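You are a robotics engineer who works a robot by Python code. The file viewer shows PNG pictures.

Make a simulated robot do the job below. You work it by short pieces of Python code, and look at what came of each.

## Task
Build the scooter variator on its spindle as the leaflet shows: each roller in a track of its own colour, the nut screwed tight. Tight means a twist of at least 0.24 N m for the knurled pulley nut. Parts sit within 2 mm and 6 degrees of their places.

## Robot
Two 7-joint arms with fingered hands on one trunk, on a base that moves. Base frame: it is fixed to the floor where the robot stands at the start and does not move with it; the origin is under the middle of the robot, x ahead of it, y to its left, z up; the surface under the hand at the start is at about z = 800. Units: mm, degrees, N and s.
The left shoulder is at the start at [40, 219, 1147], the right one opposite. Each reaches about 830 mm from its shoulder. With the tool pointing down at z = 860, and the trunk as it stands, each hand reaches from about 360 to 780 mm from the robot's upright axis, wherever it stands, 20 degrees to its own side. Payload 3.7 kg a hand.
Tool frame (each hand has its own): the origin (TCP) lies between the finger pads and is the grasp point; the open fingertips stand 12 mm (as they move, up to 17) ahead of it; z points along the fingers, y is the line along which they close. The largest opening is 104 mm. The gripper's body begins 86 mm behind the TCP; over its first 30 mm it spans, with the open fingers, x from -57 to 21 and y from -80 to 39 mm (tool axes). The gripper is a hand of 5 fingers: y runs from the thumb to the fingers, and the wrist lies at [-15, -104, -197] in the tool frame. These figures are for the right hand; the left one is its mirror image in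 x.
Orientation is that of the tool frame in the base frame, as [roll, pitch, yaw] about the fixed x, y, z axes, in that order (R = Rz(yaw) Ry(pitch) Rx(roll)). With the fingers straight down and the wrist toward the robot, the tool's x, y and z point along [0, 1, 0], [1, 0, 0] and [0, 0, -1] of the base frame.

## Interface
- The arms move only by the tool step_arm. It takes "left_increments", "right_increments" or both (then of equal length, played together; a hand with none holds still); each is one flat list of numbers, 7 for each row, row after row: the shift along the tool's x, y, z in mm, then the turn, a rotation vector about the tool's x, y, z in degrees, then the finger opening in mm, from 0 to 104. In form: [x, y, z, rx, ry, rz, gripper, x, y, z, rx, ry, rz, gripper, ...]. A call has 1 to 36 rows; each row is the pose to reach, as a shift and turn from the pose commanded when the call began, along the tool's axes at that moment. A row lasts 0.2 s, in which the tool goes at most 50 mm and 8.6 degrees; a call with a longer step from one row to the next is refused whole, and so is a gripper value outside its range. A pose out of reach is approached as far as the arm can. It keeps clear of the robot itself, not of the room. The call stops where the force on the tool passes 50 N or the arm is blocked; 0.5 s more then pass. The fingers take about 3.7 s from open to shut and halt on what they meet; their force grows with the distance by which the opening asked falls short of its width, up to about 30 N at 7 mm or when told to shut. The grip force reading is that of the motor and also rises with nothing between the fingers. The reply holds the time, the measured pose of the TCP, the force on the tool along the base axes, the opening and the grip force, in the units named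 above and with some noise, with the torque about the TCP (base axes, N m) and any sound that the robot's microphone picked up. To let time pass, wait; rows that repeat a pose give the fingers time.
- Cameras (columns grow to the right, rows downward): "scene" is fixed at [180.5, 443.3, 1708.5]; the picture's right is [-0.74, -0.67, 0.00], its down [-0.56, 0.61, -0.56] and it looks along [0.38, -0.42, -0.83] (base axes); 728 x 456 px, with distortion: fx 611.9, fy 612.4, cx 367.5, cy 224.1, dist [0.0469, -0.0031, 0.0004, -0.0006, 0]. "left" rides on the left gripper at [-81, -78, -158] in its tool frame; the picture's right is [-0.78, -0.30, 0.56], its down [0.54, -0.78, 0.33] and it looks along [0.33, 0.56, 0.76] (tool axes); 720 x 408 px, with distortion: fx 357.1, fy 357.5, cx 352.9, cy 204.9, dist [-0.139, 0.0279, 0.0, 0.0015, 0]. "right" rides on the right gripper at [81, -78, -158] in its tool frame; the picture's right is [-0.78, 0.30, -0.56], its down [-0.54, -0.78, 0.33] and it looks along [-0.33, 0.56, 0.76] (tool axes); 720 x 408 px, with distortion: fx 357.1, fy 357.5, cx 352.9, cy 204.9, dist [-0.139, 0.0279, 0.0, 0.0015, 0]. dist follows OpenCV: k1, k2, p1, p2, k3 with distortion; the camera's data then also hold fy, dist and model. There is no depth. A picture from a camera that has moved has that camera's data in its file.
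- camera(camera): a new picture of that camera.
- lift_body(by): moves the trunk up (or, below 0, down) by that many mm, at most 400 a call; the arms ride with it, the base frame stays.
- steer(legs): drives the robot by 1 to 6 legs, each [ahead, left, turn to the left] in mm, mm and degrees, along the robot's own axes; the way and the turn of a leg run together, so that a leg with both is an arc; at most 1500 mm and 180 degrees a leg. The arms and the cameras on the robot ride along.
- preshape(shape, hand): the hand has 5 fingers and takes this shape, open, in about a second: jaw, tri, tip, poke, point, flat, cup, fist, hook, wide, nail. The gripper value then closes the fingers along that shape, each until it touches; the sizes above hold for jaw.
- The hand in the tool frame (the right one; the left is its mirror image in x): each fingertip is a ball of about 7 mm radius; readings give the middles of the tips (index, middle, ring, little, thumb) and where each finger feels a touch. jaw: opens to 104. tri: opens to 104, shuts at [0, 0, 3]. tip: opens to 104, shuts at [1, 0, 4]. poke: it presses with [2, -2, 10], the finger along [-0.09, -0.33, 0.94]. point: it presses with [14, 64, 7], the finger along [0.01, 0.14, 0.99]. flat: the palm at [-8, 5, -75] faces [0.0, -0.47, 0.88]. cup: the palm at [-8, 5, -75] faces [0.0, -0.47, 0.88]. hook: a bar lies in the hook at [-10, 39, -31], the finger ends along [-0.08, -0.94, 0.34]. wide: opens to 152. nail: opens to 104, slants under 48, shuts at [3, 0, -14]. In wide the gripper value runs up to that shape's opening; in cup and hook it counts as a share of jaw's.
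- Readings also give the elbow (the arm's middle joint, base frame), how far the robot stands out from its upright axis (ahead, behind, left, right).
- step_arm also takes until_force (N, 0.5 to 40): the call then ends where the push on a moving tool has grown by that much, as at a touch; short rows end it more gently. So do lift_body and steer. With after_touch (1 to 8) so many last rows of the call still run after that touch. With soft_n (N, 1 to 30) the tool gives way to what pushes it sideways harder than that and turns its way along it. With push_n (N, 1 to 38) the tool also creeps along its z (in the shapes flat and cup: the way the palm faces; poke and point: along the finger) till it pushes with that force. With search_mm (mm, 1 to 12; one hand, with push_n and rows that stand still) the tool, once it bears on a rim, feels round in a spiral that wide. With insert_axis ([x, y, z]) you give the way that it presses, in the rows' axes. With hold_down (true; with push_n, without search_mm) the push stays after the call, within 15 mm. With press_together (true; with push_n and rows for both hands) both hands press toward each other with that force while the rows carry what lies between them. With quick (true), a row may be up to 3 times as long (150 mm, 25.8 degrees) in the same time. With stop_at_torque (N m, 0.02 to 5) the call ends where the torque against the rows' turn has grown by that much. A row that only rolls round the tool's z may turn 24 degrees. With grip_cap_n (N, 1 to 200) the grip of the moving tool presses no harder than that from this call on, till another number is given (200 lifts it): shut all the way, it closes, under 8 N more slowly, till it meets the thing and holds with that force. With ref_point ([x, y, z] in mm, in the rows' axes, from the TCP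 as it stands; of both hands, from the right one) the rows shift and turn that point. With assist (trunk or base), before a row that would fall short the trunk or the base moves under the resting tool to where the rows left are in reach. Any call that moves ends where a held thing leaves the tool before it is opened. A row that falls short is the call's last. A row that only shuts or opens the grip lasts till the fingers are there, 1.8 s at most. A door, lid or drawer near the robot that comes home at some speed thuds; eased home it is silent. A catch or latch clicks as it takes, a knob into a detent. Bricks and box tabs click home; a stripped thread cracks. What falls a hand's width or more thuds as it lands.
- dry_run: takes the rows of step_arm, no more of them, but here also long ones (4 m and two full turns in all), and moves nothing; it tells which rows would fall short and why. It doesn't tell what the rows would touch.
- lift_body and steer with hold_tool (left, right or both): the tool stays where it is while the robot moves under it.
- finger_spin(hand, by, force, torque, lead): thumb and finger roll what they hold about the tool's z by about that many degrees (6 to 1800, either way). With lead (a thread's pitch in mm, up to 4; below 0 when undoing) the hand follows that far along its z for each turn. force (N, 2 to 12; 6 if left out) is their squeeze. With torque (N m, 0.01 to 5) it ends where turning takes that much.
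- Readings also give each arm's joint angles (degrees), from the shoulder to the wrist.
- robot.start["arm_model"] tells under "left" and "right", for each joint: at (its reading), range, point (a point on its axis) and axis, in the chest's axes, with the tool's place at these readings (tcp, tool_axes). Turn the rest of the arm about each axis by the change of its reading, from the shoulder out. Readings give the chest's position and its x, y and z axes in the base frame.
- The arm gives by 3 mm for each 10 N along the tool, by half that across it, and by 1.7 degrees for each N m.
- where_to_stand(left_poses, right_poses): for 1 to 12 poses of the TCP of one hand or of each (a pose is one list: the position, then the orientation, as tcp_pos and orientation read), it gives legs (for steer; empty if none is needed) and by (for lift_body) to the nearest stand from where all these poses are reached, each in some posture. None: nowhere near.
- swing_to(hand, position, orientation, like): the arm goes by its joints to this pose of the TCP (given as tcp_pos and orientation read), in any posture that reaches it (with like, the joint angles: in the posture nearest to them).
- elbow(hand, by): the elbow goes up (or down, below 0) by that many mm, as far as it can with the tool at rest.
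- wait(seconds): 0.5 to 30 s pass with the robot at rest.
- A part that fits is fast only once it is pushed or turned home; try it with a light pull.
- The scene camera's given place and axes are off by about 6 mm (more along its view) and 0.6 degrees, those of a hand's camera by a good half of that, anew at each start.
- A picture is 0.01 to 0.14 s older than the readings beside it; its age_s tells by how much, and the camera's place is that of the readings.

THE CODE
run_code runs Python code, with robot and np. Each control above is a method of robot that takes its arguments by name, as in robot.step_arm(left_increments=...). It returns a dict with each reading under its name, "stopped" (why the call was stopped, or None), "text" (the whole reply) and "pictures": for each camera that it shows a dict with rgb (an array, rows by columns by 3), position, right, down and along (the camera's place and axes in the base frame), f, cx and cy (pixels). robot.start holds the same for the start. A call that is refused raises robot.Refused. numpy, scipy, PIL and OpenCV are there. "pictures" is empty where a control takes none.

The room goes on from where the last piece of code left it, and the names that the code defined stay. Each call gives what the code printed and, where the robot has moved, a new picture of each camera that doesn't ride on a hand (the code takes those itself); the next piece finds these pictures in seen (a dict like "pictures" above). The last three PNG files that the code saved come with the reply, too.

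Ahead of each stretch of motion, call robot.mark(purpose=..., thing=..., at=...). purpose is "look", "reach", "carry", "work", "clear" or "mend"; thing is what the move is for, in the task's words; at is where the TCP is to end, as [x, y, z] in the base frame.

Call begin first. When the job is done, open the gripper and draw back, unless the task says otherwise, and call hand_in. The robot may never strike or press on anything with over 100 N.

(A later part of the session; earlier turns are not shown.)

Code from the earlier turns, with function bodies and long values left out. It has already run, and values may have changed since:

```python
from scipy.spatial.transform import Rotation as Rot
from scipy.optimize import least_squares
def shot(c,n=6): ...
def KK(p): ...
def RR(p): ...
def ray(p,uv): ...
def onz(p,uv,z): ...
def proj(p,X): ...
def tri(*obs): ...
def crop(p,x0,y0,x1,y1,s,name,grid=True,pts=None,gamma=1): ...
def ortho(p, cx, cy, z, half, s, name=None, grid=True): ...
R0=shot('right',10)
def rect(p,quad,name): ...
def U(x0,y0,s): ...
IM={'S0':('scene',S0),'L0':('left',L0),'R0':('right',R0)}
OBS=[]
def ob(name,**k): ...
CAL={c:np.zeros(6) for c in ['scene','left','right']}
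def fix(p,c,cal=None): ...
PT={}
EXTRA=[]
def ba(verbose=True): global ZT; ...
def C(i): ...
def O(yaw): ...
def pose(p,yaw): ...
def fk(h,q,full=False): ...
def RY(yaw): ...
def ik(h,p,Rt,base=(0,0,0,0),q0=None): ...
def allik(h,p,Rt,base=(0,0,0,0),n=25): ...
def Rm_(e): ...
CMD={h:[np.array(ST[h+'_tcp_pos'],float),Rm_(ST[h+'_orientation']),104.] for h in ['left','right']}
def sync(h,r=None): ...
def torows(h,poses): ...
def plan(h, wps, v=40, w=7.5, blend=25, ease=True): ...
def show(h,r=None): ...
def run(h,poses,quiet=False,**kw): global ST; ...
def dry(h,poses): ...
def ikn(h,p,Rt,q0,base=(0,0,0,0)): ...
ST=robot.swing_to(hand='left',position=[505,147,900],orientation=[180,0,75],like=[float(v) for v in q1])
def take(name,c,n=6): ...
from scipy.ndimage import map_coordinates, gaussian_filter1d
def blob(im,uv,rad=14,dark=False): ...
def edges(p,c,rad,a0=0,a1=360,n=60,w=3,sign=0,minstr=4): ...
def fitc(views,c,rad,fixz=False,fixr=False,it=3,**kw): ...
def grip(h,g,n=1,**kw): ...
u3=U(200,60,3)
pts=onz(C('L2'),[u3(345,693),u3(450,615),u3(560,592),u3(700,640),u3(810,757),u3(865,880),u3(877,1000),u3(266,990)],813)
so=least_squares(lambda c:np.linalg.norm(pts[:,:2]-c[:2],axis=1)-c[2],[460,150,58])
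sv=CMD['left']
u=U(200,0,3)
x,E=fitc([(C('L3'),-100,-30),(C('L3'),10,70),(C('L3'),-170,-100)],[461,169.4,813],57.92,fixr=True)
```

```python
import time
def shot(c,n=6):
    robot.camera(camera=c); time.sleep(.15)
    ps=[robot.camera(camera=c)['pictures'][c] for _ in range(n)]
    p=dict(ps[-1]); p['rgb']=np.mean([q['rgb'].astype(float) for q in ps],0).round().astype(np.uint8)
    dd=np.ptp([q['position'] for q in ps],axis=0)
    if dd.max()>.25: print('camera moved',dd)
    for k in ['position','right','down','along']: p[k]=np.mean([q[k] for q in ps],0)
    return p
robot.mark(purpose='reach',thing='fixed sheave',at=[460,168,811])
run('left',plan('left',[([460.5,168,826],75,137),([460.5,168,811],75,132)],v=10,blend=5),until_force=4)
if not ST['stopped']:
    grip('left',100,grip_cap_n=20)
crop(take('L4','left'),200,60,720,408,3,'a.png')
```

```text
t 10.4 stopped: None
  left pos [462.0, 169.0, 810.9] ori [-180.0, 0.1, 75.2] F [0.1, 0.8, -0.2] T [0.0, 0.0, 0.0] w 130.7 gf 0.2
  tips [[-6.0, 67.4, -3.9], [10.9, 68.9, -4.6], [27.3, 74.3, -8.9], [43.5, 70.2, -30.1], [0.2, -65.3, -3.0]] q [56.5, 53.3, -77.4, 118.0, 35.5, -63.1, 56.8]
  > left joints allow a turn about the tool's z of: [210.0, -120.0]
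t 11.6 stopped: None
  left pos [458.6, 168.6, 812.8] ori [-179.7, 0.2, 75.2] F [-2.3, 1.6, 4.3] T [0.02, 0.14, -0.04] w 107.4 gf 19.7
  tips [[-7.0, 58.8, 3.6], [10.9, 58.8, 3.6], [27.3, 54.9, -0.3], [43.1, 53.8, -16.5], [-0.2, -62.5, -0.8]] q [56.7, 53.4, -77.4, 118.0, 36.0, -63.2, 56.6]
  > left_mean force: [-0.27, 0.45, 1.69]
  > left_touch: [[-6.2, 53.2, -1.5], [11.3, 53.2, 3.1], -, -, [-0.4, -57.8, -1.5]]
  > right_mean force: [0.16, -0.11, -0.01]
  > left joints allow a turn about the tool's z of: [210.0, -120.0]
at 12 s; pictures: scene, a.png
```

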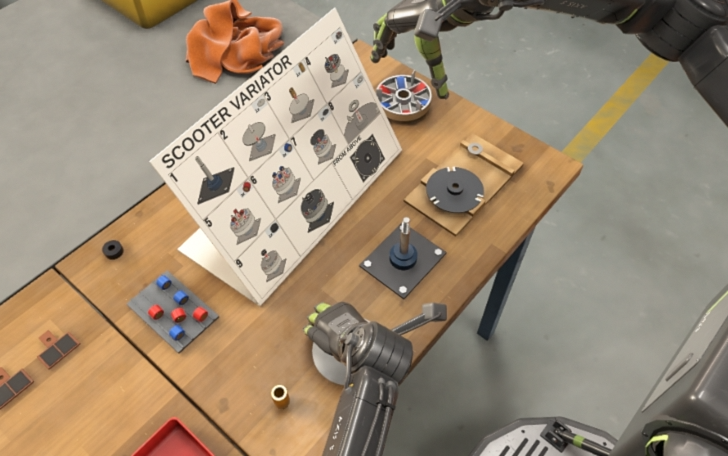

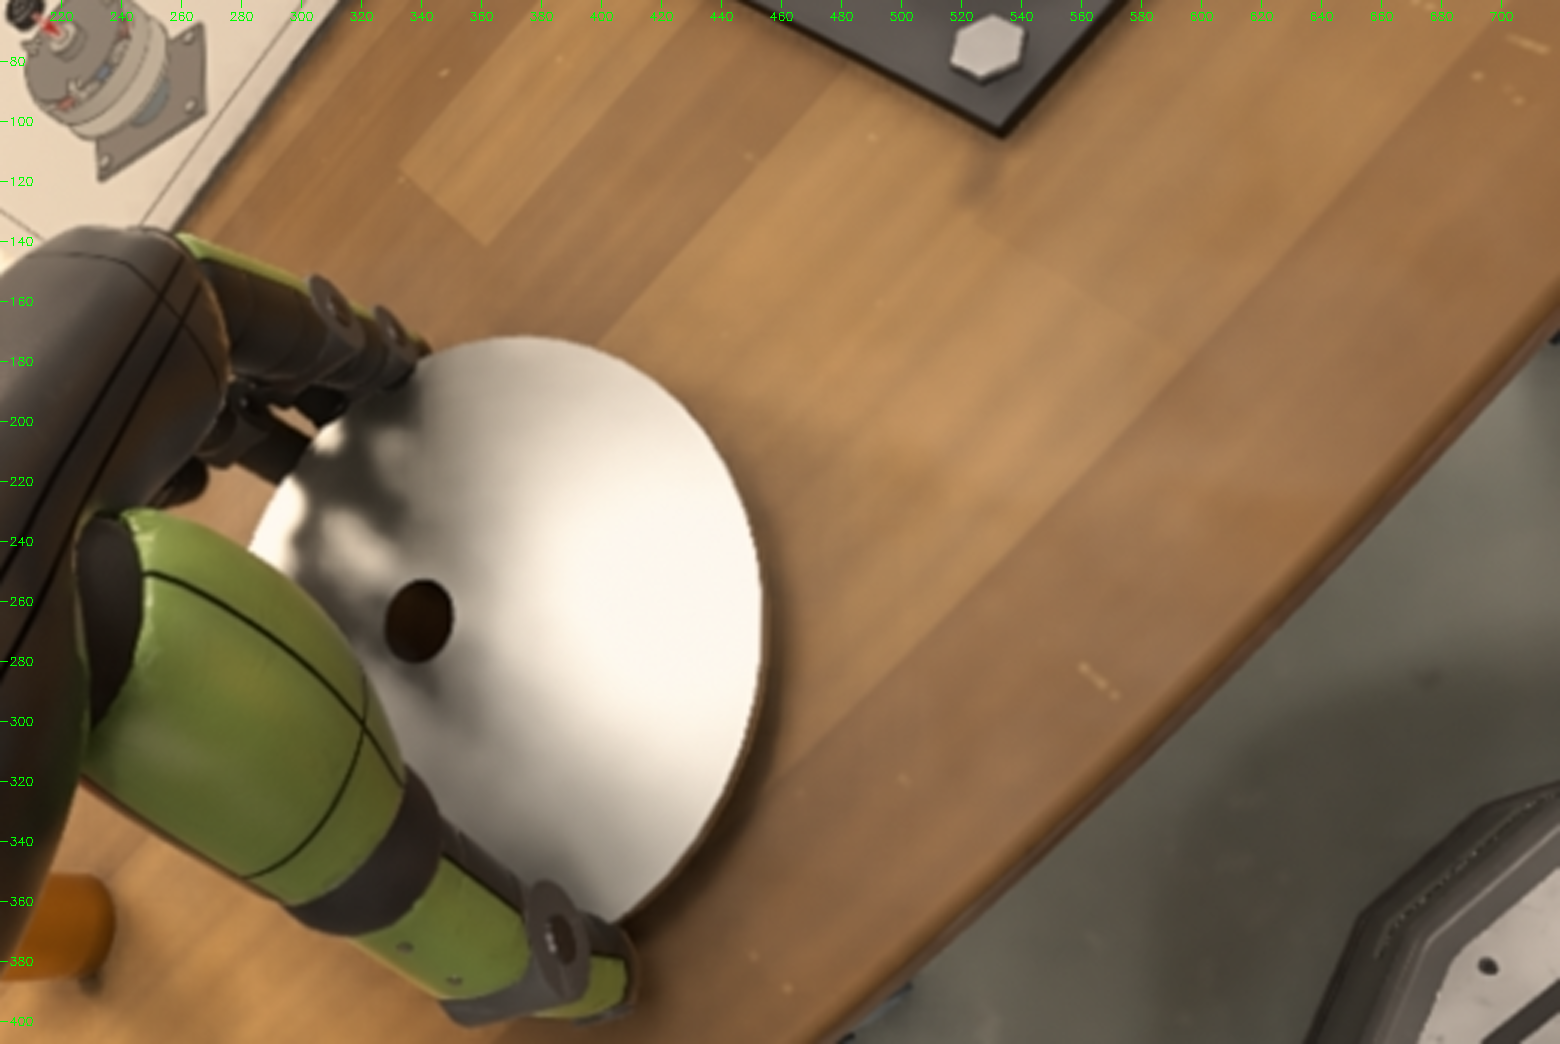

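```python
robot.mark(purpose='carry',thing='fixed sheave',at=[506,-17,946])
run('left',plan('left',[([460.5,168,850],75,None),([474,110,950],72,None),([506,-17,946],65,None)],v=25,blend=30))
crop(take('L5','left'),200,60,720,408,3,'a.png')
crop(take('S5','scene'),330,160,490,310,6,'b.png')
crop(take('R5','right'),0,200,360,408,4,'c.png')
```

```text
t 13.5 stopped: stopped in row 8 (left hand): the held thing left the tool; the commanded pose is now the measured one
  left pos [476.5, 101.2, 946.7] ori [-179.8, 0.0, 71.7] F [0.3, -0.8, -0.2] T [0.01, 0.02, 0.0] w 96.8 gf 0.0
  tips [[-6.2, 54.8, 3.6], [11.0, 55.8, 4.0], [26.5, 56.9, 2.0], [43.4, 55.8, -17.2], [-0.8, -58.3, 2.1]] q [74.7, 42.2, -72.0, 118.8, 53.3, -80.6, 55.1]
  > left joints allow a turn about the tool's z of: [210.0, -150.0]
  > stopped in row 8 (left hand): the held thing left the tool; the commanded pose is now the measured one
at 14 s; pictures: scene, a.png, b.png, c.png
```

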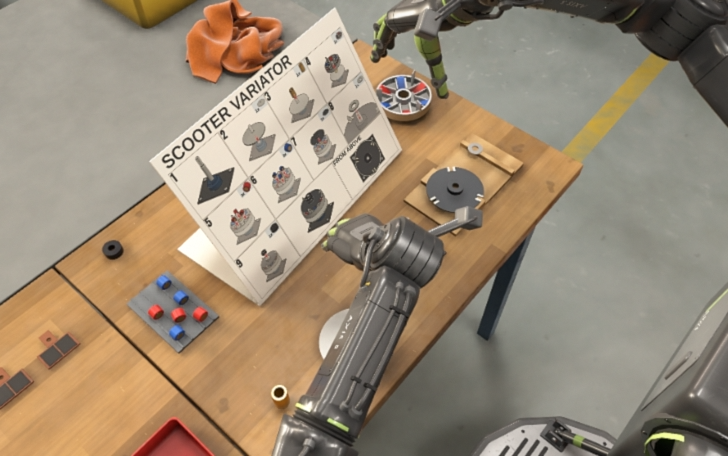

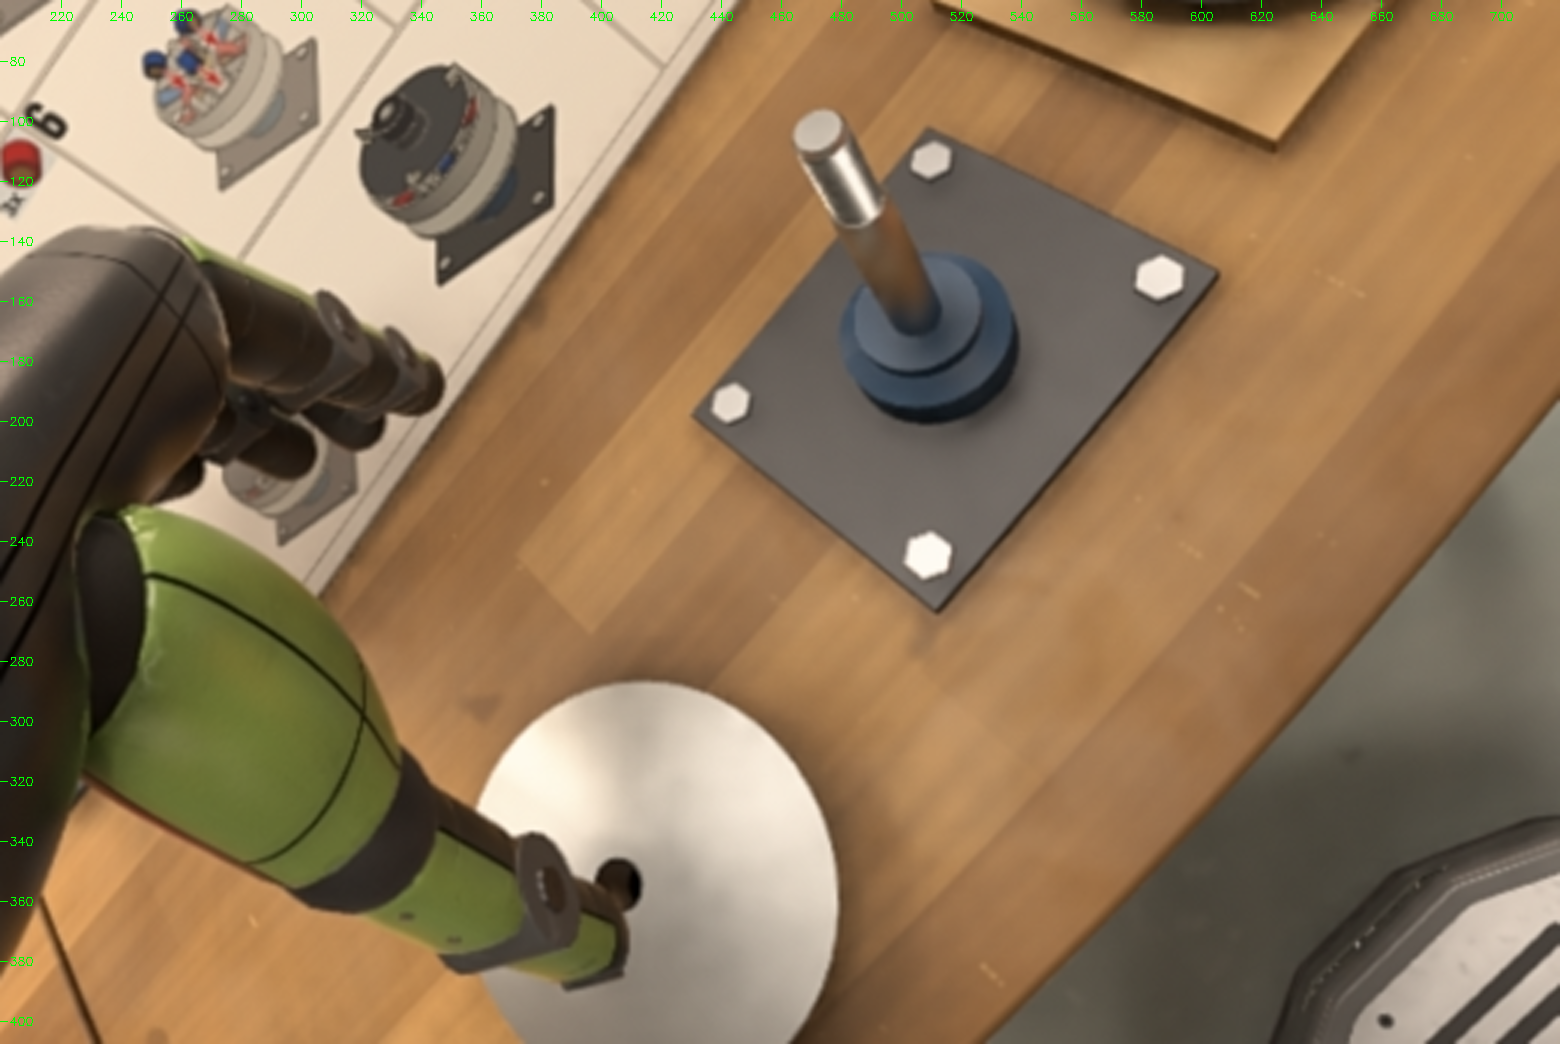

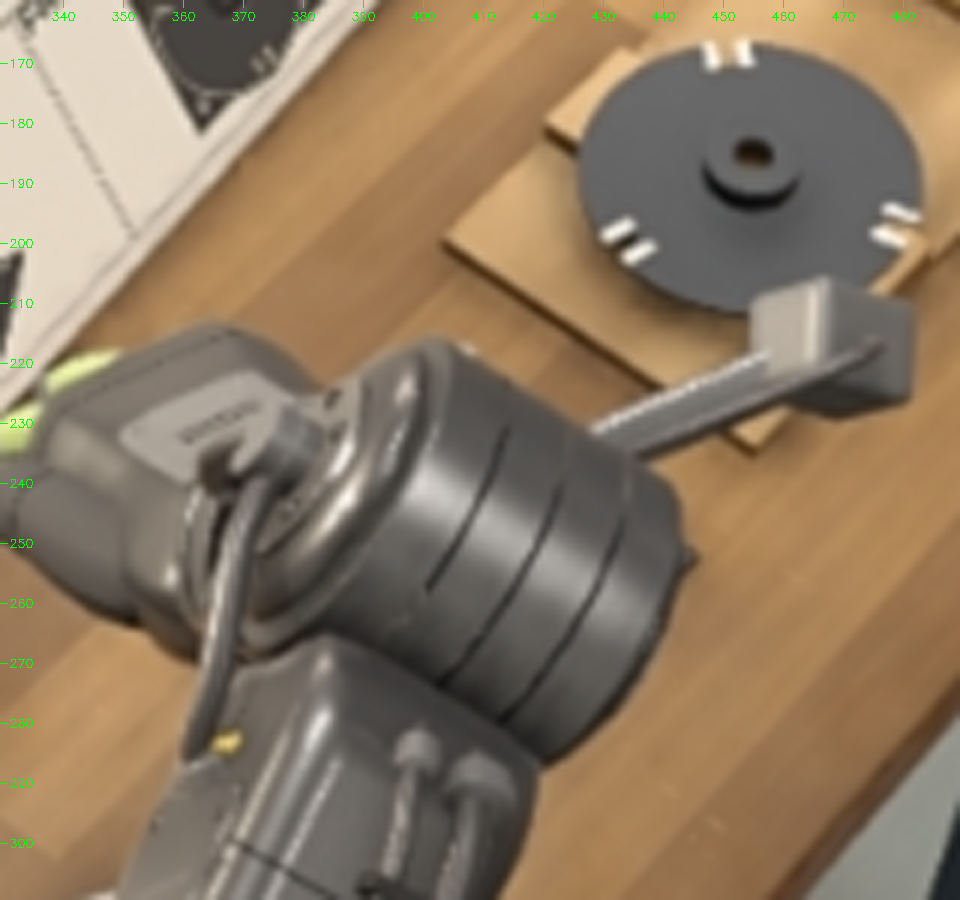

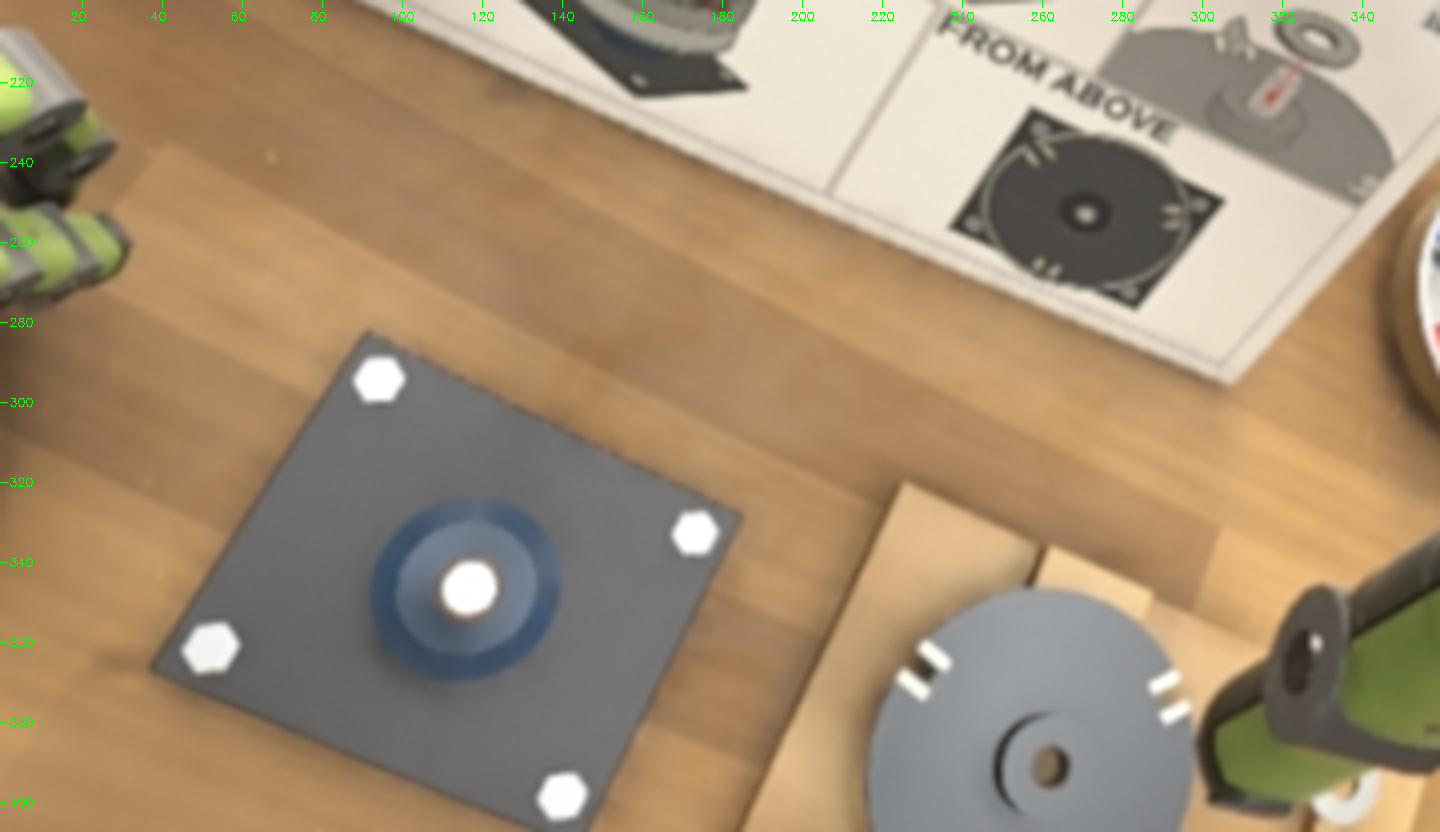

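```python
def fitdisc(p,rim_uv,hole_uv,c0,R_=57.92,hz=11.2):
    def f(x):
        n=np.array([x[3],x[4],1.]);n/=np.linalg.norm(n); d=ray(p,rim_uv); t=((x[:3]-p['position'])@n)/(d@n); X=p['position']+d*t[:,None]
        return np.r_[np.linalg.norm(X-x[:3],axis=1)-R_,(proj(p,x[:3]+hz*n)-hole_uv)*.5]
    so=least_squares(f,np.r_[c0,0,0],loss='soft_l1',f_scale=.3); print('disc',so.x[:3],'tilt',np.degrees(so.x[3:]),'res',np.round(np.abs(so.fun).mean(),2)); return so.x
xd=fitdisc(C('L4'),[u3(*v) for v in [(250,548),(280,485),(315,432),(430,353),(525,335),(620,357),(700,420),(745,505),(763,610),(750,720),(710,820),(660,885),(615,920)]],u3(419,621),[460,170,813])
print(RY(75.2).T@(xd[:3]-[458.6,168.6,812.8]))
for n,uv in [('b1',(731,403)),('b2',(928,555)),('b3',(1160,277)),('b4',(931,160))]: ob(n,L5=blob('L5',u3(*uv),13))
ob('sp_top',L5=u3(818,131));ob('t_s3',L5=u3(544,482));ob('c1',L5=u3(691,413));ob('c2',L5=u3(936,609));ob('seat',L5=u3(917,313))
ba(['sp_top','seat','sh','b1','sleeve','leafL'])
c=onz(C('L5'),u3(618,886),824.6);print(c)
x,E=fitc([(C('L5'),-100,-30),(C('L5'),-30,30),(C('L5'),-170,-100)],[c[0],c[1],813],57.92,fixr=True)
crop(IM['L4'][1],260,130,380,240,8,'a.png');crop(IM['L4'][1],320,310,450,408,8,'b.png')
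```

```text
disc [458.8 171.  811.6] tilt [-1.6  0.5] res 0.22
[ 2.3 -0.4  1.2]
scene [4.54, -1.68, -2.17, -0.4, -0.19, -0.41] [2.73, 2.77, 2.26, 0.15, 0.14, 0.14]
left [-0.92, 1.48, -1.75, 0.12, -0.06, -0.45] [1.59, 1.54, 1.98, 0.11, 0.07, 0.11]
right [-3.55, -2.74, -0.13, -0.21, -0.03, -0.03] [1.83, 1.8, 1.99, 0.13, 0.13, 0.13]
table 799.7154529517792 2.1403921163923156
b1 [543.8  35.4 807.6] [1.7 1.7 2.1]
leafL [622.8 212.5 802.8] [1.9 1.9 2.3]
seat [505.8 -14.7 828.7] [1.6 1.6 2.2]
sh [502.5 150.3 824.2] [1.8 1.7 2.6]
sleeve [481.7 296.9 836.7] [1.8 1.7 2.1]
sp_top [505.8 -14.6 920.5] [1.6 1.6 2.1]
S0 rms 0.14 []
L0 rms 0.15 []
R0 rms 0.11 []
L1 rms 0.27 []
L2 rms 0.21 []
L3 rms 0.14 []
L5 rms 0.19 []
[458.9 156.6 824.6]
circle [459.36, 157.0, 813.34, 57.92] mad 0.06 [60, 60, 59]
at 14 s; pictures: a.png, b.png
```

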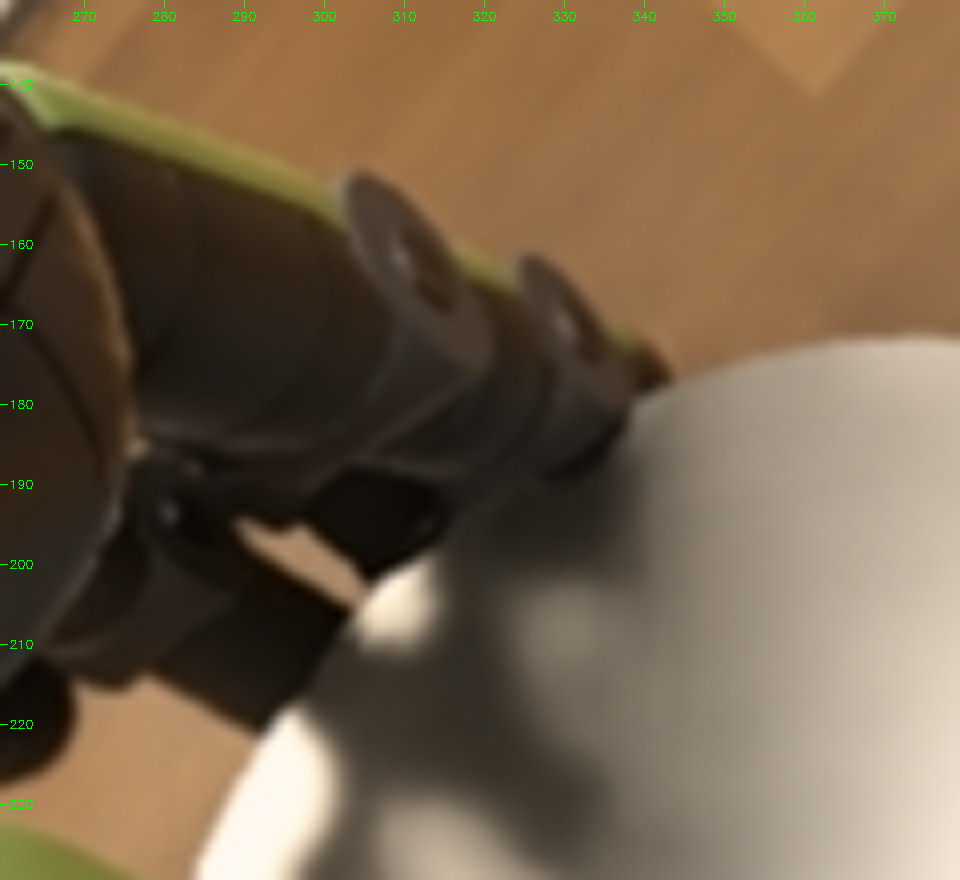

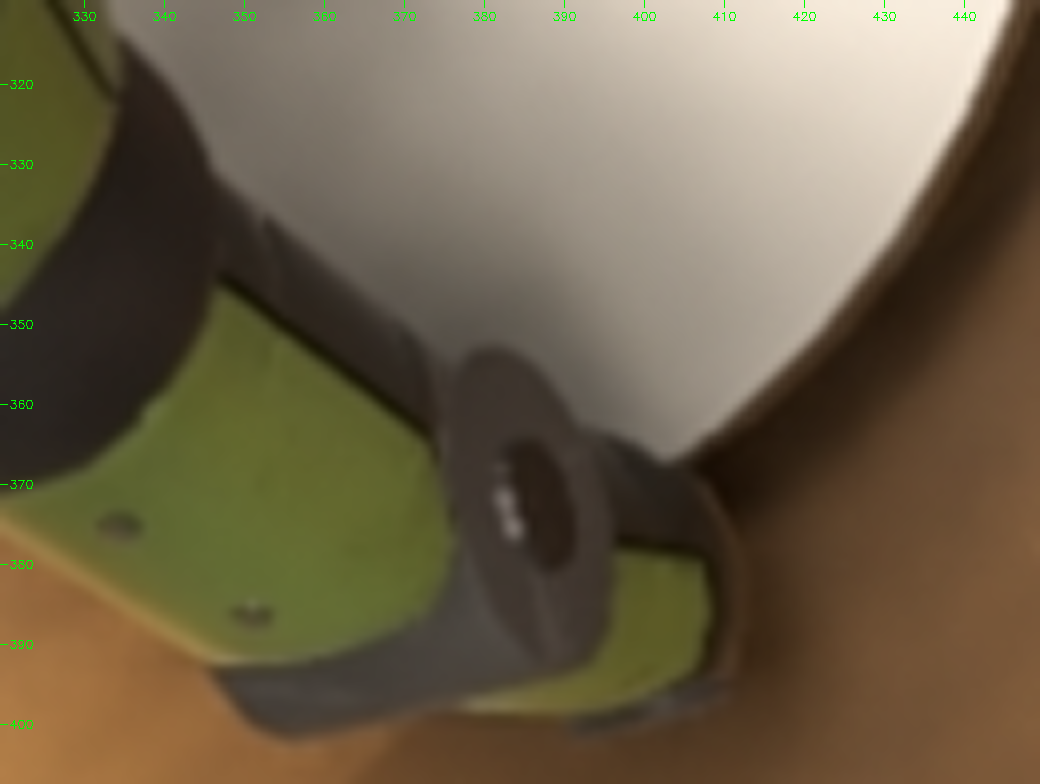

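```python
def RT(yaw,rx=0,ry=0): return RY(yaw)@Rot.from_rotvec(np.radians([rx,ry,0])).as_matrix()
CMD['left'][2]=97
robot.mark(purpose='mend',thing='fixed sheave',at=[459,155,805])
run('left',plan('left',[([460,152,880],RT(72,-2),128),([459,155,826],None,136)],v=18,blend=20))
take('L6','left')
x,E=fitc([(C('L6'),-100,-30),(C('L6'),-170,-100)],[459.3,157,813],57.92,fixr=True)
crop(IM['L6'][1],200,60,720,408,2,'a.png')
```

```text
t 15.7 stopped: None
  left pos [457.6, 154.7, 826.5] ori [178.0, 0.3, 71.8] F [-0.3, -0.4, 0.1] T [0.01, -0.03, 0.02] w 136.2 gf 0.1
  tips [[-5.6, 74.1, -7.3], [10.5, 75.1, -6.1], [28.2, 76.0, -9.7], [42.8, 69.9, -30.0], [-0.1, -75.6, -7.7]] q [58.3, 53.5, -77.9, 120.4, 35.7, -62.3, 55.8]
  > left joints allow a turn about the tool's z of: [210.0, -120.0]
circle [462.0, 155.66, 814.05, 57.92] mad 0.05 [60, 60]
at 16 s; pictures: scene, a.png
```

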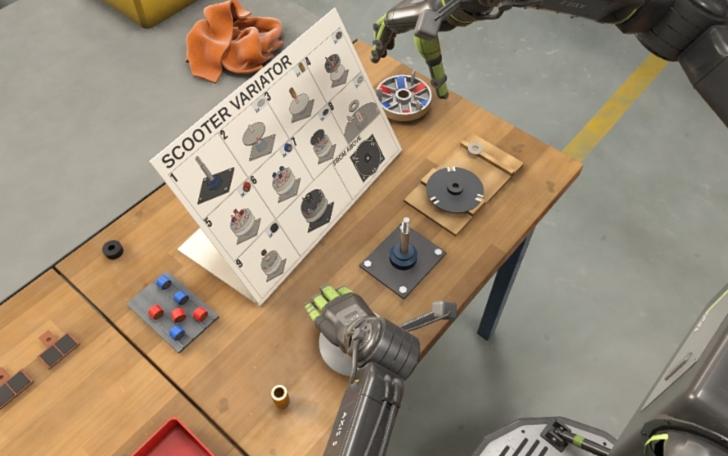

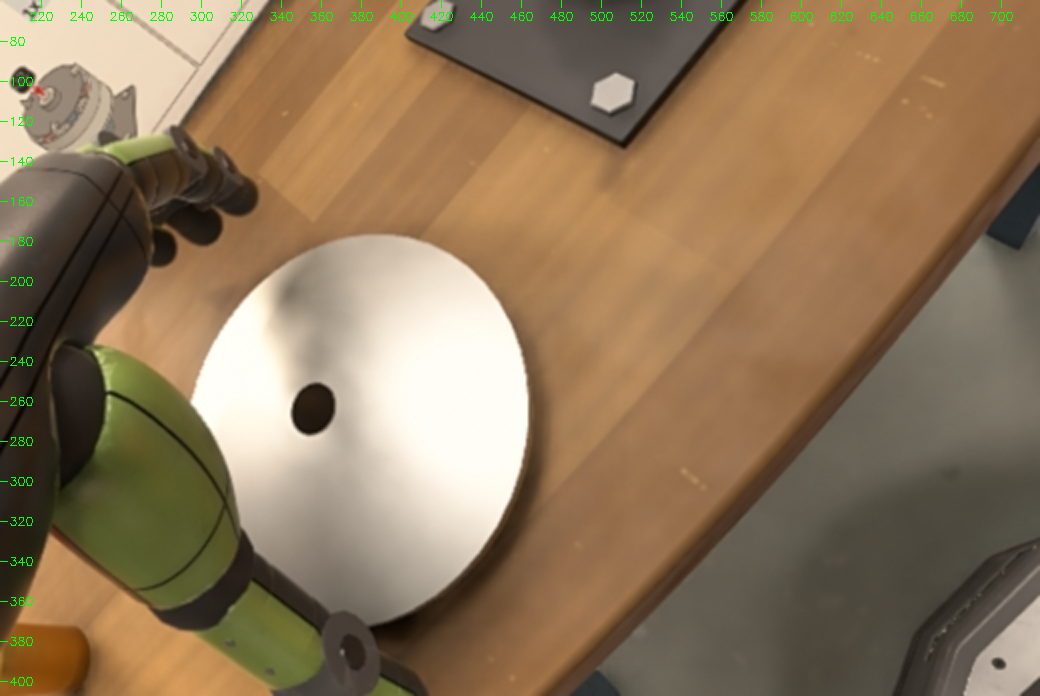

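```python
print(proj(C('L6'),PT['b2']),blob('L6',proj(C('L6'),PT['b2']),16))
# mount from start
def mount(h,p,r):
    Rt=Rm_(r[h+'_orientation']); return Rt.T@(p['position']-r[h+'_tcp_pos']), RR(p)@Rt
np.set_printoptions(precision=3)
for im,pos,ori in [('L0',[372.6,279.5,1173.8],[180,.1,90.2]),('L1',[504.5,146.6,898.9],[180,.1,75.1]),('L2',[503.6,145.1,817.6],[-178.8,.2,75.1]),('L3',[454.8,171.1,844.6],[179.9,.1,75.2]),('L4',[458.6,168.6,812.8],[-179.7,.2,75.2]),('L5',[476.5,101.2,946.7],[-179.8,0,71.7]),('L6',[457.6,154.7,826.5],[178,.3,71.8])]:
    m=mount('left',IM[im][1],{'left_tcp_pos':pos,'left_orientation':ori}); print(im,m[0],m[1].ravel())
print(mount('right',R0,robot.start))
np.set_printoptions(precision=1)
```

```text
[507.1 108.4] [505.9 105.7]
L0 [ -82.005  -77.586 -157.957] [-0.776 -0.298  0.556  0.536 -0.776  0.332  0.333  0.556  0.762]
L1 [ -81.116  -78.245 -159.759] [-0.777 -0.297  0.555  0.534 -0.778  0.33   0.334  0.553  0.763]
L2 [ -81.158  -80.291 -158.071] [-0.775 -0.297  0.558  0.536 -0.777  0.331  0.335  0.556  0.761]
L3 [ -82.001  -78.459 -158.794] [-0.776 -0.297  0.556  0.535 -0.777  0.331  0.334  0.554  0.762]
L4 [ -81.585  -78.912 -156.705] [-0.776 -0.296  0.557  0.535 -0.776  0.334  0.333  0.558  0.76 ]
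L5 [ -82.504  -81.23  -159.017] [-0.777 -0.296  0.556  0.534 -0.777  0.333  0.334  0.555  0.762]
L6 [ -81.966  -78.358 -158.704] [-0.774 -0.297  0.56   0.537 -0.775  0.331  0.336  0.557  0.76 ]
(array([  80.189,  -77.917, -158.104]), array([[-0.776,  0.298, -0.555],
       [-0.536, -0.776,  0.332],
       [-0.332,  0.556,  0.762]]))
at 16 s; pictures: none, as the robot has not moved
```

```python
print(IM['L6'][1]['position'],IM['L6'][1]['along']*100,IM['L6'][1]['right']*100)
for i in range(3):
    p=take('L7','left',3); print(p['position'],np.round(p['along'],4).tolist(),np.round(p['right'],4).tolist(),p['age_s'])
    print(proj(C('L7'),PT['b2']),blob('L7',proj(C('L7'),PT['b2']),16))
x,E=fitc([(C('L7'),-100,-30),(C('L7'),-170,-100)],[461,156,813],57.92,fixr=True)
print(ST['text'])
```

```text
[352.6 103.8 982.8] [ 65.8  13.3 -74.2] [-50.6 -65.1 -56.6]
[352.6 103.8 982.8] [0.6576, 0.1329, -0.7415] [-0.5061, -0.6512, -0.5656] 0.044
[507.1 108.4] [505.9 105.7]
[352.6 103.8 982.8] [0.6576, 0.1329, -0.7415] [-0.5061, -0.6512, -0.5656] 0.044
[507.1 108.4] [505.9 105.7]
[352.6 103.8 982.8] [0.6576, 0.1329, -0.7415] [-0.5061, -0.6512, -0.5656] 0.044
[507.1 108.4] [505.9 105.7]
circle [462.0, 155.67, 814.06, 57.92] mad 0.05 [60, 60]
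clock: 15.7
left_tcp_pos: [457.6, 154.7, 826.5]
left_orientation: [178.0, 0.3, 71.8]
left_ft_force: [-0.3, -0.4, 0.1]
left_ft_torque: [0.01, -0.03, 0.02]
left_width: 136.2
left_grasp_force: 0.1
left_shape: wide
left_fingertips: [[-5.6, 74.1, -7.3], [10.5, 75.1, -6.1], [28.2, 76.0, -9.7], [42.8, 69.9, -30.0], [-0.1, -75.6, -7.7]]
left_joint angles: [58.3, 53.5, -77.9, 120.4, 35.7, -62.3, 55.8]
left_elbow: [217.0, 459.3, 1043.5]
right_tcp_pos: [582.3, -100.0, 1120.3]
right_orientation: [-179.9, 0.2, 89.9]
right_ft_force: [0.3, 0.9, 0.6]
right_ft_torque: [0.03, 0.01, -0.02]
right_width: 103.8
right_grasp_force: 0.1
right_shape: jaw
right_fingertips: [[5.8, 58.4, 3.0], [-11.0, 58.6, 4.4], [-27.8, 59.0, 0.1], [-42.9, 56.9, -19.7], [0.5, -59.3, 1.8]]
right_joint angles: [99.4, 25.9, -71.4, 84.5, -115.1, 93.0, -126.2]
right_elbow: [328.1, -341.7, 1198.2]
left joints allow a turn about the tool's z of: [210.0, -120.0]
trunk travel left (down, up): [-384.0, 87.0]
robot x, y, heading: [-0.2, -0.4, 0.1]
stands out: [658.0, 354.0, 530.0, 415.0]
chest position: [2.9, 1.3, 1146.7]
chest axes: [[1.0, 0.0, -0.0024], [0.0, 1.0, -0.0006], [0.0024, 0.0006, 1.0]]
at 16 s; pictures: none, as the robot has not moved
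```

```python
for im in ['R2','R5']:
    for n in ['b1','b2','b3','b4','sp_top']: ob(n,**{im:blob(im,proj(C(im),PT[n]),11)})
take('R7','right')
for n in ['b1','b2','b3','b4','sp_top']: ob(n,R7=blob('R7',proj(C('R7'),PT[n]),11),R0=blob('R0',proj(C('R0'),PT[n]),11))
for im in ['R0','R2','R5','R7','L0','L1','L2','L3','L4','L5','L6']:
    uv=proj(C(im),PT['b2']); b=blob(im,uv,16 if im in('L2','L3','L4','L6') else 12)
    print(im,IM[im][1]['position'],IM[im][1]['age_s'],b-uv,onz(C(im),b,PT['b2'][2])-PT['b2'])
```

```text
R0 [ 503.4  -17.5 1279.1] 0.052 [0.1 0.1] [-0.1 -0.2  0. ]
R2 [ 500.7  -19.4 1280. ] 0.046 [0.3 1. ] [-0.7 -0.8  0. ]
R5 [ 503.3  -17.5 1279.3] 0.038 [-1.5 -0.7] [0.  1.6 0. ]
R7 [ 503.9  -17.5 1279.7] 0.047 [ 0.4 -0.6] [0.7 0.  0. ]
L0 [ 295.3  197.5 1331.9] 0.049 [-0.1  0.1] [-0.   0.2  0. ]
L1 [ 408.1   88.6 1058.8] 0.024 [-0.2 -1.1] [ 0.6 -0.5  0. ]
L2 [408.5  87.  977.6] 0.044 [-0.9  1.1] [-0.   0.7  0. ]
L3 [ 357.8  112.2 1003.4] 0.034 [ 0.5 -0.7] [ 0.1 -0.5  0. ]
L4 [362.4 110.2 970.2] 0.037 [-0.4 -1.4] [ 0.8 -0.6  0. ]
L5 [ 374.    48.2 1106. ] 0.035 [0.5 0.9] [-0.8  0.3  0. ]
L6 [352.6 103.8 982.8] 0.044 [-1.2 -2.7] [ 1.8 -1.1  0. ]
at 16 s; pictures: none, as the robot has not moved
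```

```python
import inspect
ERR={}
def ba(verbose=True):
    global ZT
    from scipy.sparse import lil_matrix
    names=sorted({o[0] for o in OBS})
    for n in names:
        if n not in PT:
            oo=[(C(i),uv) for m,i,uv in OBS if m==n]
            PT[n]=tri(*oo)[0] if len(oo)>1 else onz(*oo[0],805)
    cams=list(CAL); ims=[i for i in IM if any(o[1]==i for o in OBS)]
    G={i:([names.index(o[0]) for o in OBS if o[1]==i],np.array([o[2] for o in OBS if o[1]==i])) for i in ims}
    x0=np.r_[np.concatenate([CAL[c] for c in cams]),800,np.concatenate([ERR.get(i,np.zeros(6)) for i in ims]),np.concatenate([PT[n] for n in names])]
    k=19+6*len(ims)
    def f(x,det=False):
        cal={c:x[6*i:6*i+6] for i,c in enumerate(cams)}; X=x[k:].reshape(-1,3); pt=dict(zip(names,X)); res=[];D={}
        for j,i in enumerate(ims):
            c,p=IM[i]; e=x[19+6*j:25+6*j]
            q=fix(p,c,{c:cal[c]+e}); d=proj(q,X[G[i][0]]).reshape(-1,2)-G[i][1]; D[i]=d; d=d.ravel()/.25; res.append(d/(1+(d/3)**2)**.25)
            res.append(e/(np.array([.8]*3+[.1]*3)*(0.01 if c=='scene' else 1)))
        for c in cams: res.append(cal[c]/(np.array([4,4,6,.4,.4,.4])*(1 if c=='scene' else .55)))
        res.append([(x[18]-ZP[0])/ZP[1]]); res.append([(pt[n][2]-x[18])/.2 for n in names if n.startswith('t_')])
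        res.append([(pt[b][2]-pt['b1'][2])/.1 for b in ['b2','b3','b4']])
        res.append((pt['sp_top'][:2]-pt['seat'][:2])/.1)
        res.append((pt['sp_top'][:2]-(pt['b1']+pt['b3'])[:2]/2)/.1);res.append((pt['sp_top'][:2]-(pt['b2']+pt['b4'])[:2]/2)/.1)
        for g in EXTRA: res.append(g(cal,pt))
        return D if det else np.concatenate(res)
    so=least_squares(f,x0,x_scale='jac',max_nfev=8); x=so.x
    sd=np.sqrt(np.diag(np.linalg.pinv(so.jac.T@so.jac)))
    for i,c in enumerate(cams): CAL[c]=x[6*i:6*i+6]; print(c,np.round(CAL[c],2).tolist(),np.round(sd[6*i:6*i+6],2).tolist())
    for j,i in enumerate(ims): ERR[i]=x[19+6*j:25+6*j]
    ZT=x[18]; print('table %.1f %.1f'%(ZT,sd[18]))
    for j,n in enumerate(names):
        PT[n]=x[k+3*j:k+3*j+3]
        if verbose is True or (verbose and n in verbose): print(n,PT[n],sd[k+3*j:k+3*j+3])
    for i,d in f(x,True).items():
        bad=[(names[G[i][0][j]],d[j]) for j in range(len(d)) if np.abs(d[j]).max()>.7]
        if bad: print(i,bad)
ZP=[800,4]
def C(i): c,p=IM[i]; return fix(p,c,{c:CAL[c]+ERR.get(i,0)})
robot.mark(purpose='reach',thing='fixed sheave',at=[461,155,804])
run('left',plan('left',[([463,154.7,818],None,130),([463,154.7,798],None,126)],v=5,blend=4,ease=False),until_force=2.5)
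```

```text
t 17.6 stopped: stopped in row 6 (left hand): the force on the tool changed by as much as was asked; the commanded pose now lies on the row's line, as far along as the tool got
  left pos [460.9, 154.6, 807.4] ori [178.6, 0.3, 71.7] F [-2.8, 0.8, 7.1] T [0.09, 0.34, 0.04] w 123.3 gf 15.5
  tips [[-5.6, 63.2, -1.2], [10.5, 66.2, -2.4], [26.6, 67.2, -4.7], [43.4, 63.4, -24.3], [0.6, -61.8, -0.3]] q [56.4, 52.0, -78.4, 117.4, 34.2, -60.6, 55.3]
  > left_touch: [[-7.4, 57.7, -4.8], -, -, -, [-1.0, -62.3, 0.9]]
  > left joints allow a turn about the tool's z of: [210.0, -120.0]
  > stopped in row 6 (left hand): the force on the tool changed by as much as was asked; the commanded pose now lies on the row's line, as far along as the tool got
at 18 s; pictures: scene
```

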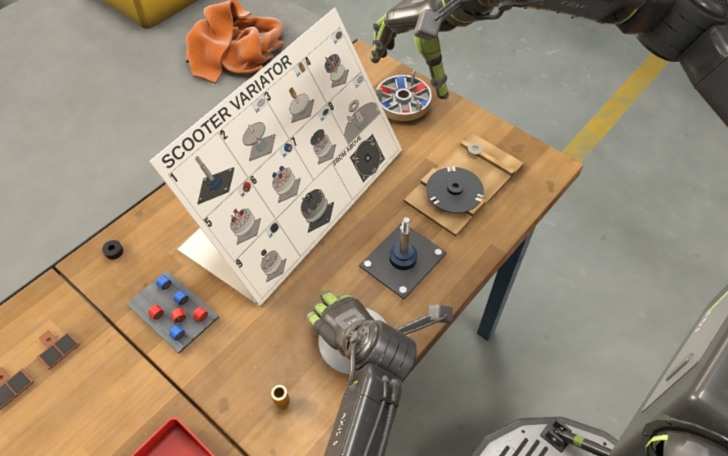

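```python
take('L8','left')
def edges3(p,c,n,rad,ranges,w=3,m=30,sign=0):
    img=p['rgb'].astype(float); out=[]; t=np.linspace(-w,w,61); e1=np.cross([0,1,0],n);e1/=np.linalg.norm(e1);e2=np.cross(n,e1)
    for a in np.radians(np.concatenate([np.linspace(a0,a1,m) for a0,a1 in ranges])):
        uv=proj(p,np.array(c)+np.outer(rad+t,np.cos(a)*e1+np.sin(a)*e2))
        if uv.min()<1 or uv[:,0].max()>img.shape[1]-2 or uv[:,1].max()>img.shape[0]-2: continue
        v=np.array([map_coordinates(img[...,k],[uv[:,1],uv[:,0]],order=1) for k in range(3)])
        px=np.linalg.norm(uv[1]-uv[0]); d=gaussian_filter1d(v,.6/px,order=1,axis=1)/px
        mm=np.linalg.norm(d,axis=0) if sign==0 else sign*d.sum(0); i=mm.argmax()
        if 1<i<59 and mm[i]>4: out.append(uv[i])
    return np.array(out).reshape(-1,2)
def sheave(im,c0,ranges=[(-185,-25)]):
    p=C(im); hu=blob(im,proj(p,np.array(c0)+[0,0,11.2]),18,True); x=np.r_[c0,0,0]
    for w in (5,2):
        n=np.r_[x[3:],1];n/=np.linalg.norm(n); x=fitdisc(p,edges3(p,x[:3],n,57.92,ranges,w,60,-1),hu,x[:3])
    return x
xd=sheave('L8',[461,156,813])
print(Rm_(ST['left_orientation']).T@(xd[:3]-ST['left_tcp_pos']))
crop(IM['L8'][1],220,120,520,408,4,'a.png')
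```

```text
Traceback (most recent call last):
  File "code25", line 18, in <module>
    xd=sheave('L8',[461,156,813])
  File "code25", line 16, in sheave
    n=np.r_[x[3:],1];n/=np.linalg.norm(n); x=fitdisc(p,edges3(p,x[:3],n,57.92,ranges,w,60,-1),hu,x[:3])
                     ^^^^^^^^^^^^^^^^^^^^
numpy._core._exceptions._UFuncOutputCastingError: Cannot cast ufunc 'divide' output from dtype('float64') to dtype('int64') with casting rule 'same_kind'
at 18 s; pictures: none, as the robot has not moved
```

```python
xd=sheave('L8',[461.,156,813])
print(Rm_(ST['left_orientation']).T@(xd[:3]-ST['left_tcp_pos']))
crop(IM['L8'][1],220,120,520,408,4,'a.png')
```

```text
disc [465.3 155.2 810.7] tilt [-0.3  0.3] res 0.08
disc [465.3 155.2 810.7] tilt [-0.2  0.3] res 0.07
[ 2.   4.  -3.2]
at 18 s; pictures: a.png
```

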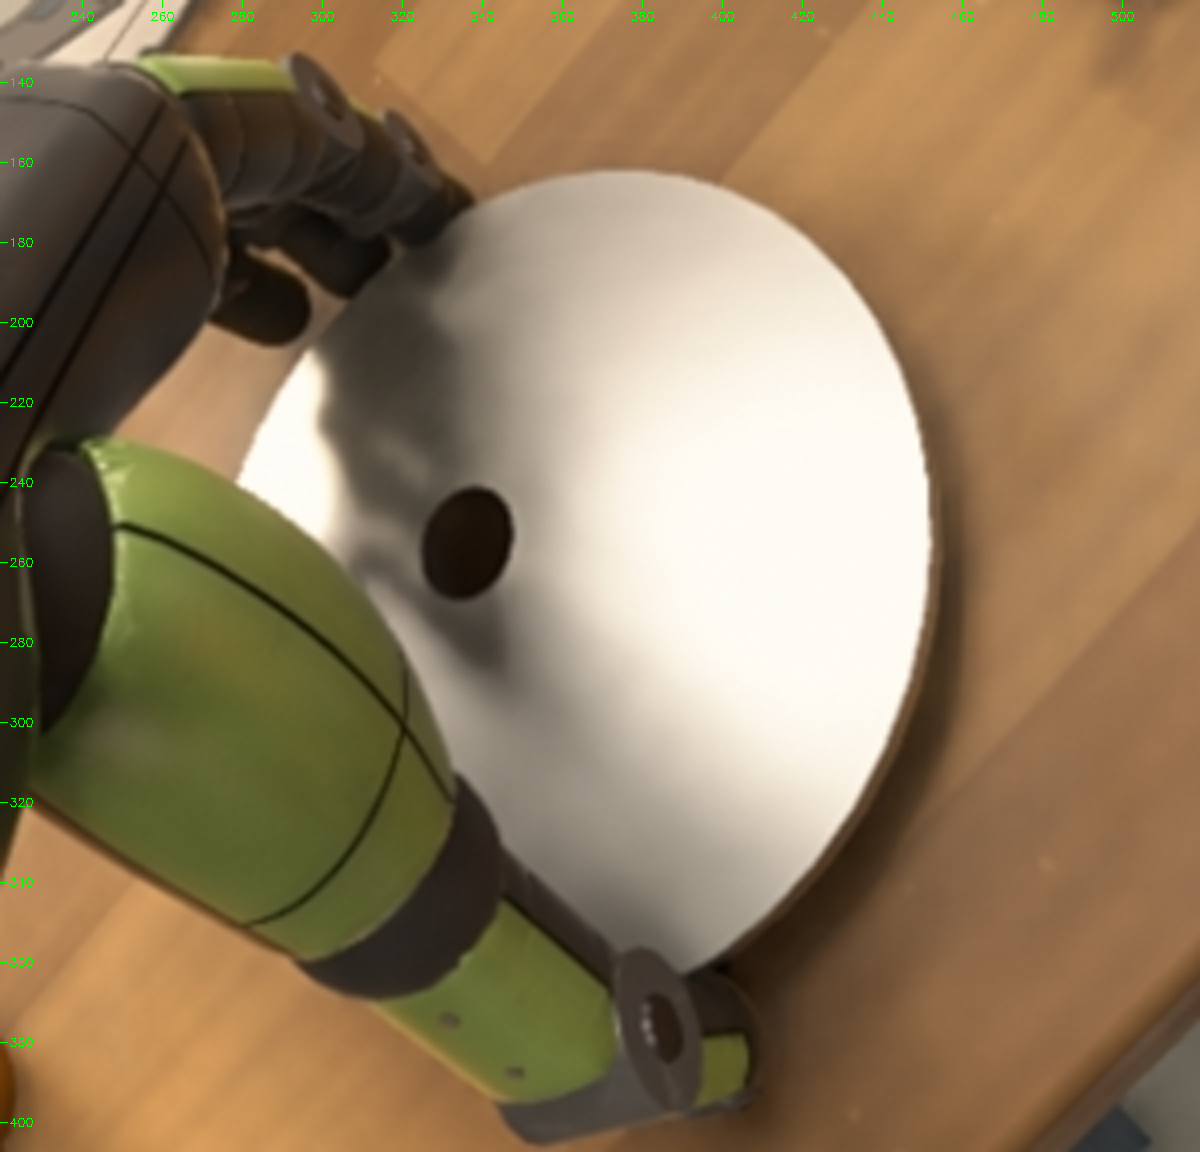

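```python
CMD['left']=[np.array([463,154.7,805.5]),RT(72,-2),126]
def run(h,poses,quiet=False,**kw):
    global ST
    p0=CMD[h]
    ST=robot.step_arm(**{h+'_increments':torows(h,poses)},**kw)
    CMD[h]=[np.array(poses[-1][0],float),poses[-1][1],poses[-1][2]]
    F=np.array(ST[h+'_ft_force']); pm=np.array(ST[h+'_tcp_pos'])-F*[.15,.15,.3]
    if ST['stopped'] and "row's line" in ST['stopped']:
        import re
        k=int(re.search(r'row (\d+)',ST['stopped']).group(1)); pl=[p0]+list(poses[:k]); best=None
        for a,b in zip(pl[:-1],pl[1:]):
            d=np.array(b[0])-a[0]; t=np.clip((pm-a[0])@d/max(d@d,1e-9),0,1); q=a[0]+t*d; e=np.linalg.norm(q-pm)
            if best is None or e<=best[0]: best=(e,q,b[1],b[2])
        CMD[h]=list(best[1:])
    elif ST['stopped'] or any(k in kw for k in ['soft_n','search_mm']): sync(h)
    elif 'push_n' in kw: CMD[h][0][2]=pm[2]
    if not quiet: show(h)
    return ST
grip('left',100,grip_cap_n=15)
robot.mark(purpose='carry',thing='fixed sheave',at=[504,-16,944])
run('left',plan('left',[([463,154.7,822],None,None)],v=6))
take('L9','left');xd=sheave('L9',[464.,156,827])
print(Rm_(ST['left_orientation']).T@(xd[:3]-ST['left_tcp_pos']))
crop(IM['L9'][1],220,120,520,408,4,'a.png')
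```

```text
t 18.9 stopped: None
  left pos [460.3, 154.0, 808.4] ori [178.5, 0.4, 71.7] F [-4.6, 1.9, 9.2] T [0.06, 0.3, -0.03] w 113.1 gf 14.8
  tips [[-6.1, 63.5, -1.3], [11.0, 61.7, 1.3], [26.8, 61.6, -0.7], [42.4, 55.9, -17.7], [0.2, -61.0, 1.0]] q [56.4, 52.1, -78.3, 117.4, 34.4, -60.5, 55.2]
  > left_mean force: [-2.06, 0.69, 6.45]
  > left_touch: [[-6.7, 59.2, -4.2], [10.0, 56.0, -0.3], -, -, [-0.3, -56.8, -3.0]]
  > right_mean force: [-0.1, -0.16, -0.09]
  > left joints allow a turn about the tool's z of: [210.0, -120.0]
t 20.1 stopped: None
  left pos [462.4, 154.7, 821.1] ori [178.1, 0.3, 71.8] F [0.5, -0.1, -1.8] T [-0.01, 0.0, 0.0] w 112.1 gf 14.8
  tips [[-6.1, 63.5, -1.3], [11.0, 61.7, 1.3], [26.8, 60.3, -0.1], [42.6, 58.2, -19.8], [0.2, -59.5, 1.1]] q [57.4, 52.8, -77.4, 119.0, 35.4, -61.8, 55.2]
  > left_touch: [[-6.7, 59.4, -2.1], [9.7, 57.6, 0.9], -, -, [-0.7, -53.7, -5.0]]
  > left joints allow a turn about the tool's z of: [210.0, -120.0]
disc [464.6 154.6 827.7] tilt [-0.2 -3.1] res 0.21
disc [464.5 154.6 827.9] tilt [-0.2 -3.1] res 0.17
[ 0.5  2.3 -6.8]
at 20 s; pictures: scene, a.png
```

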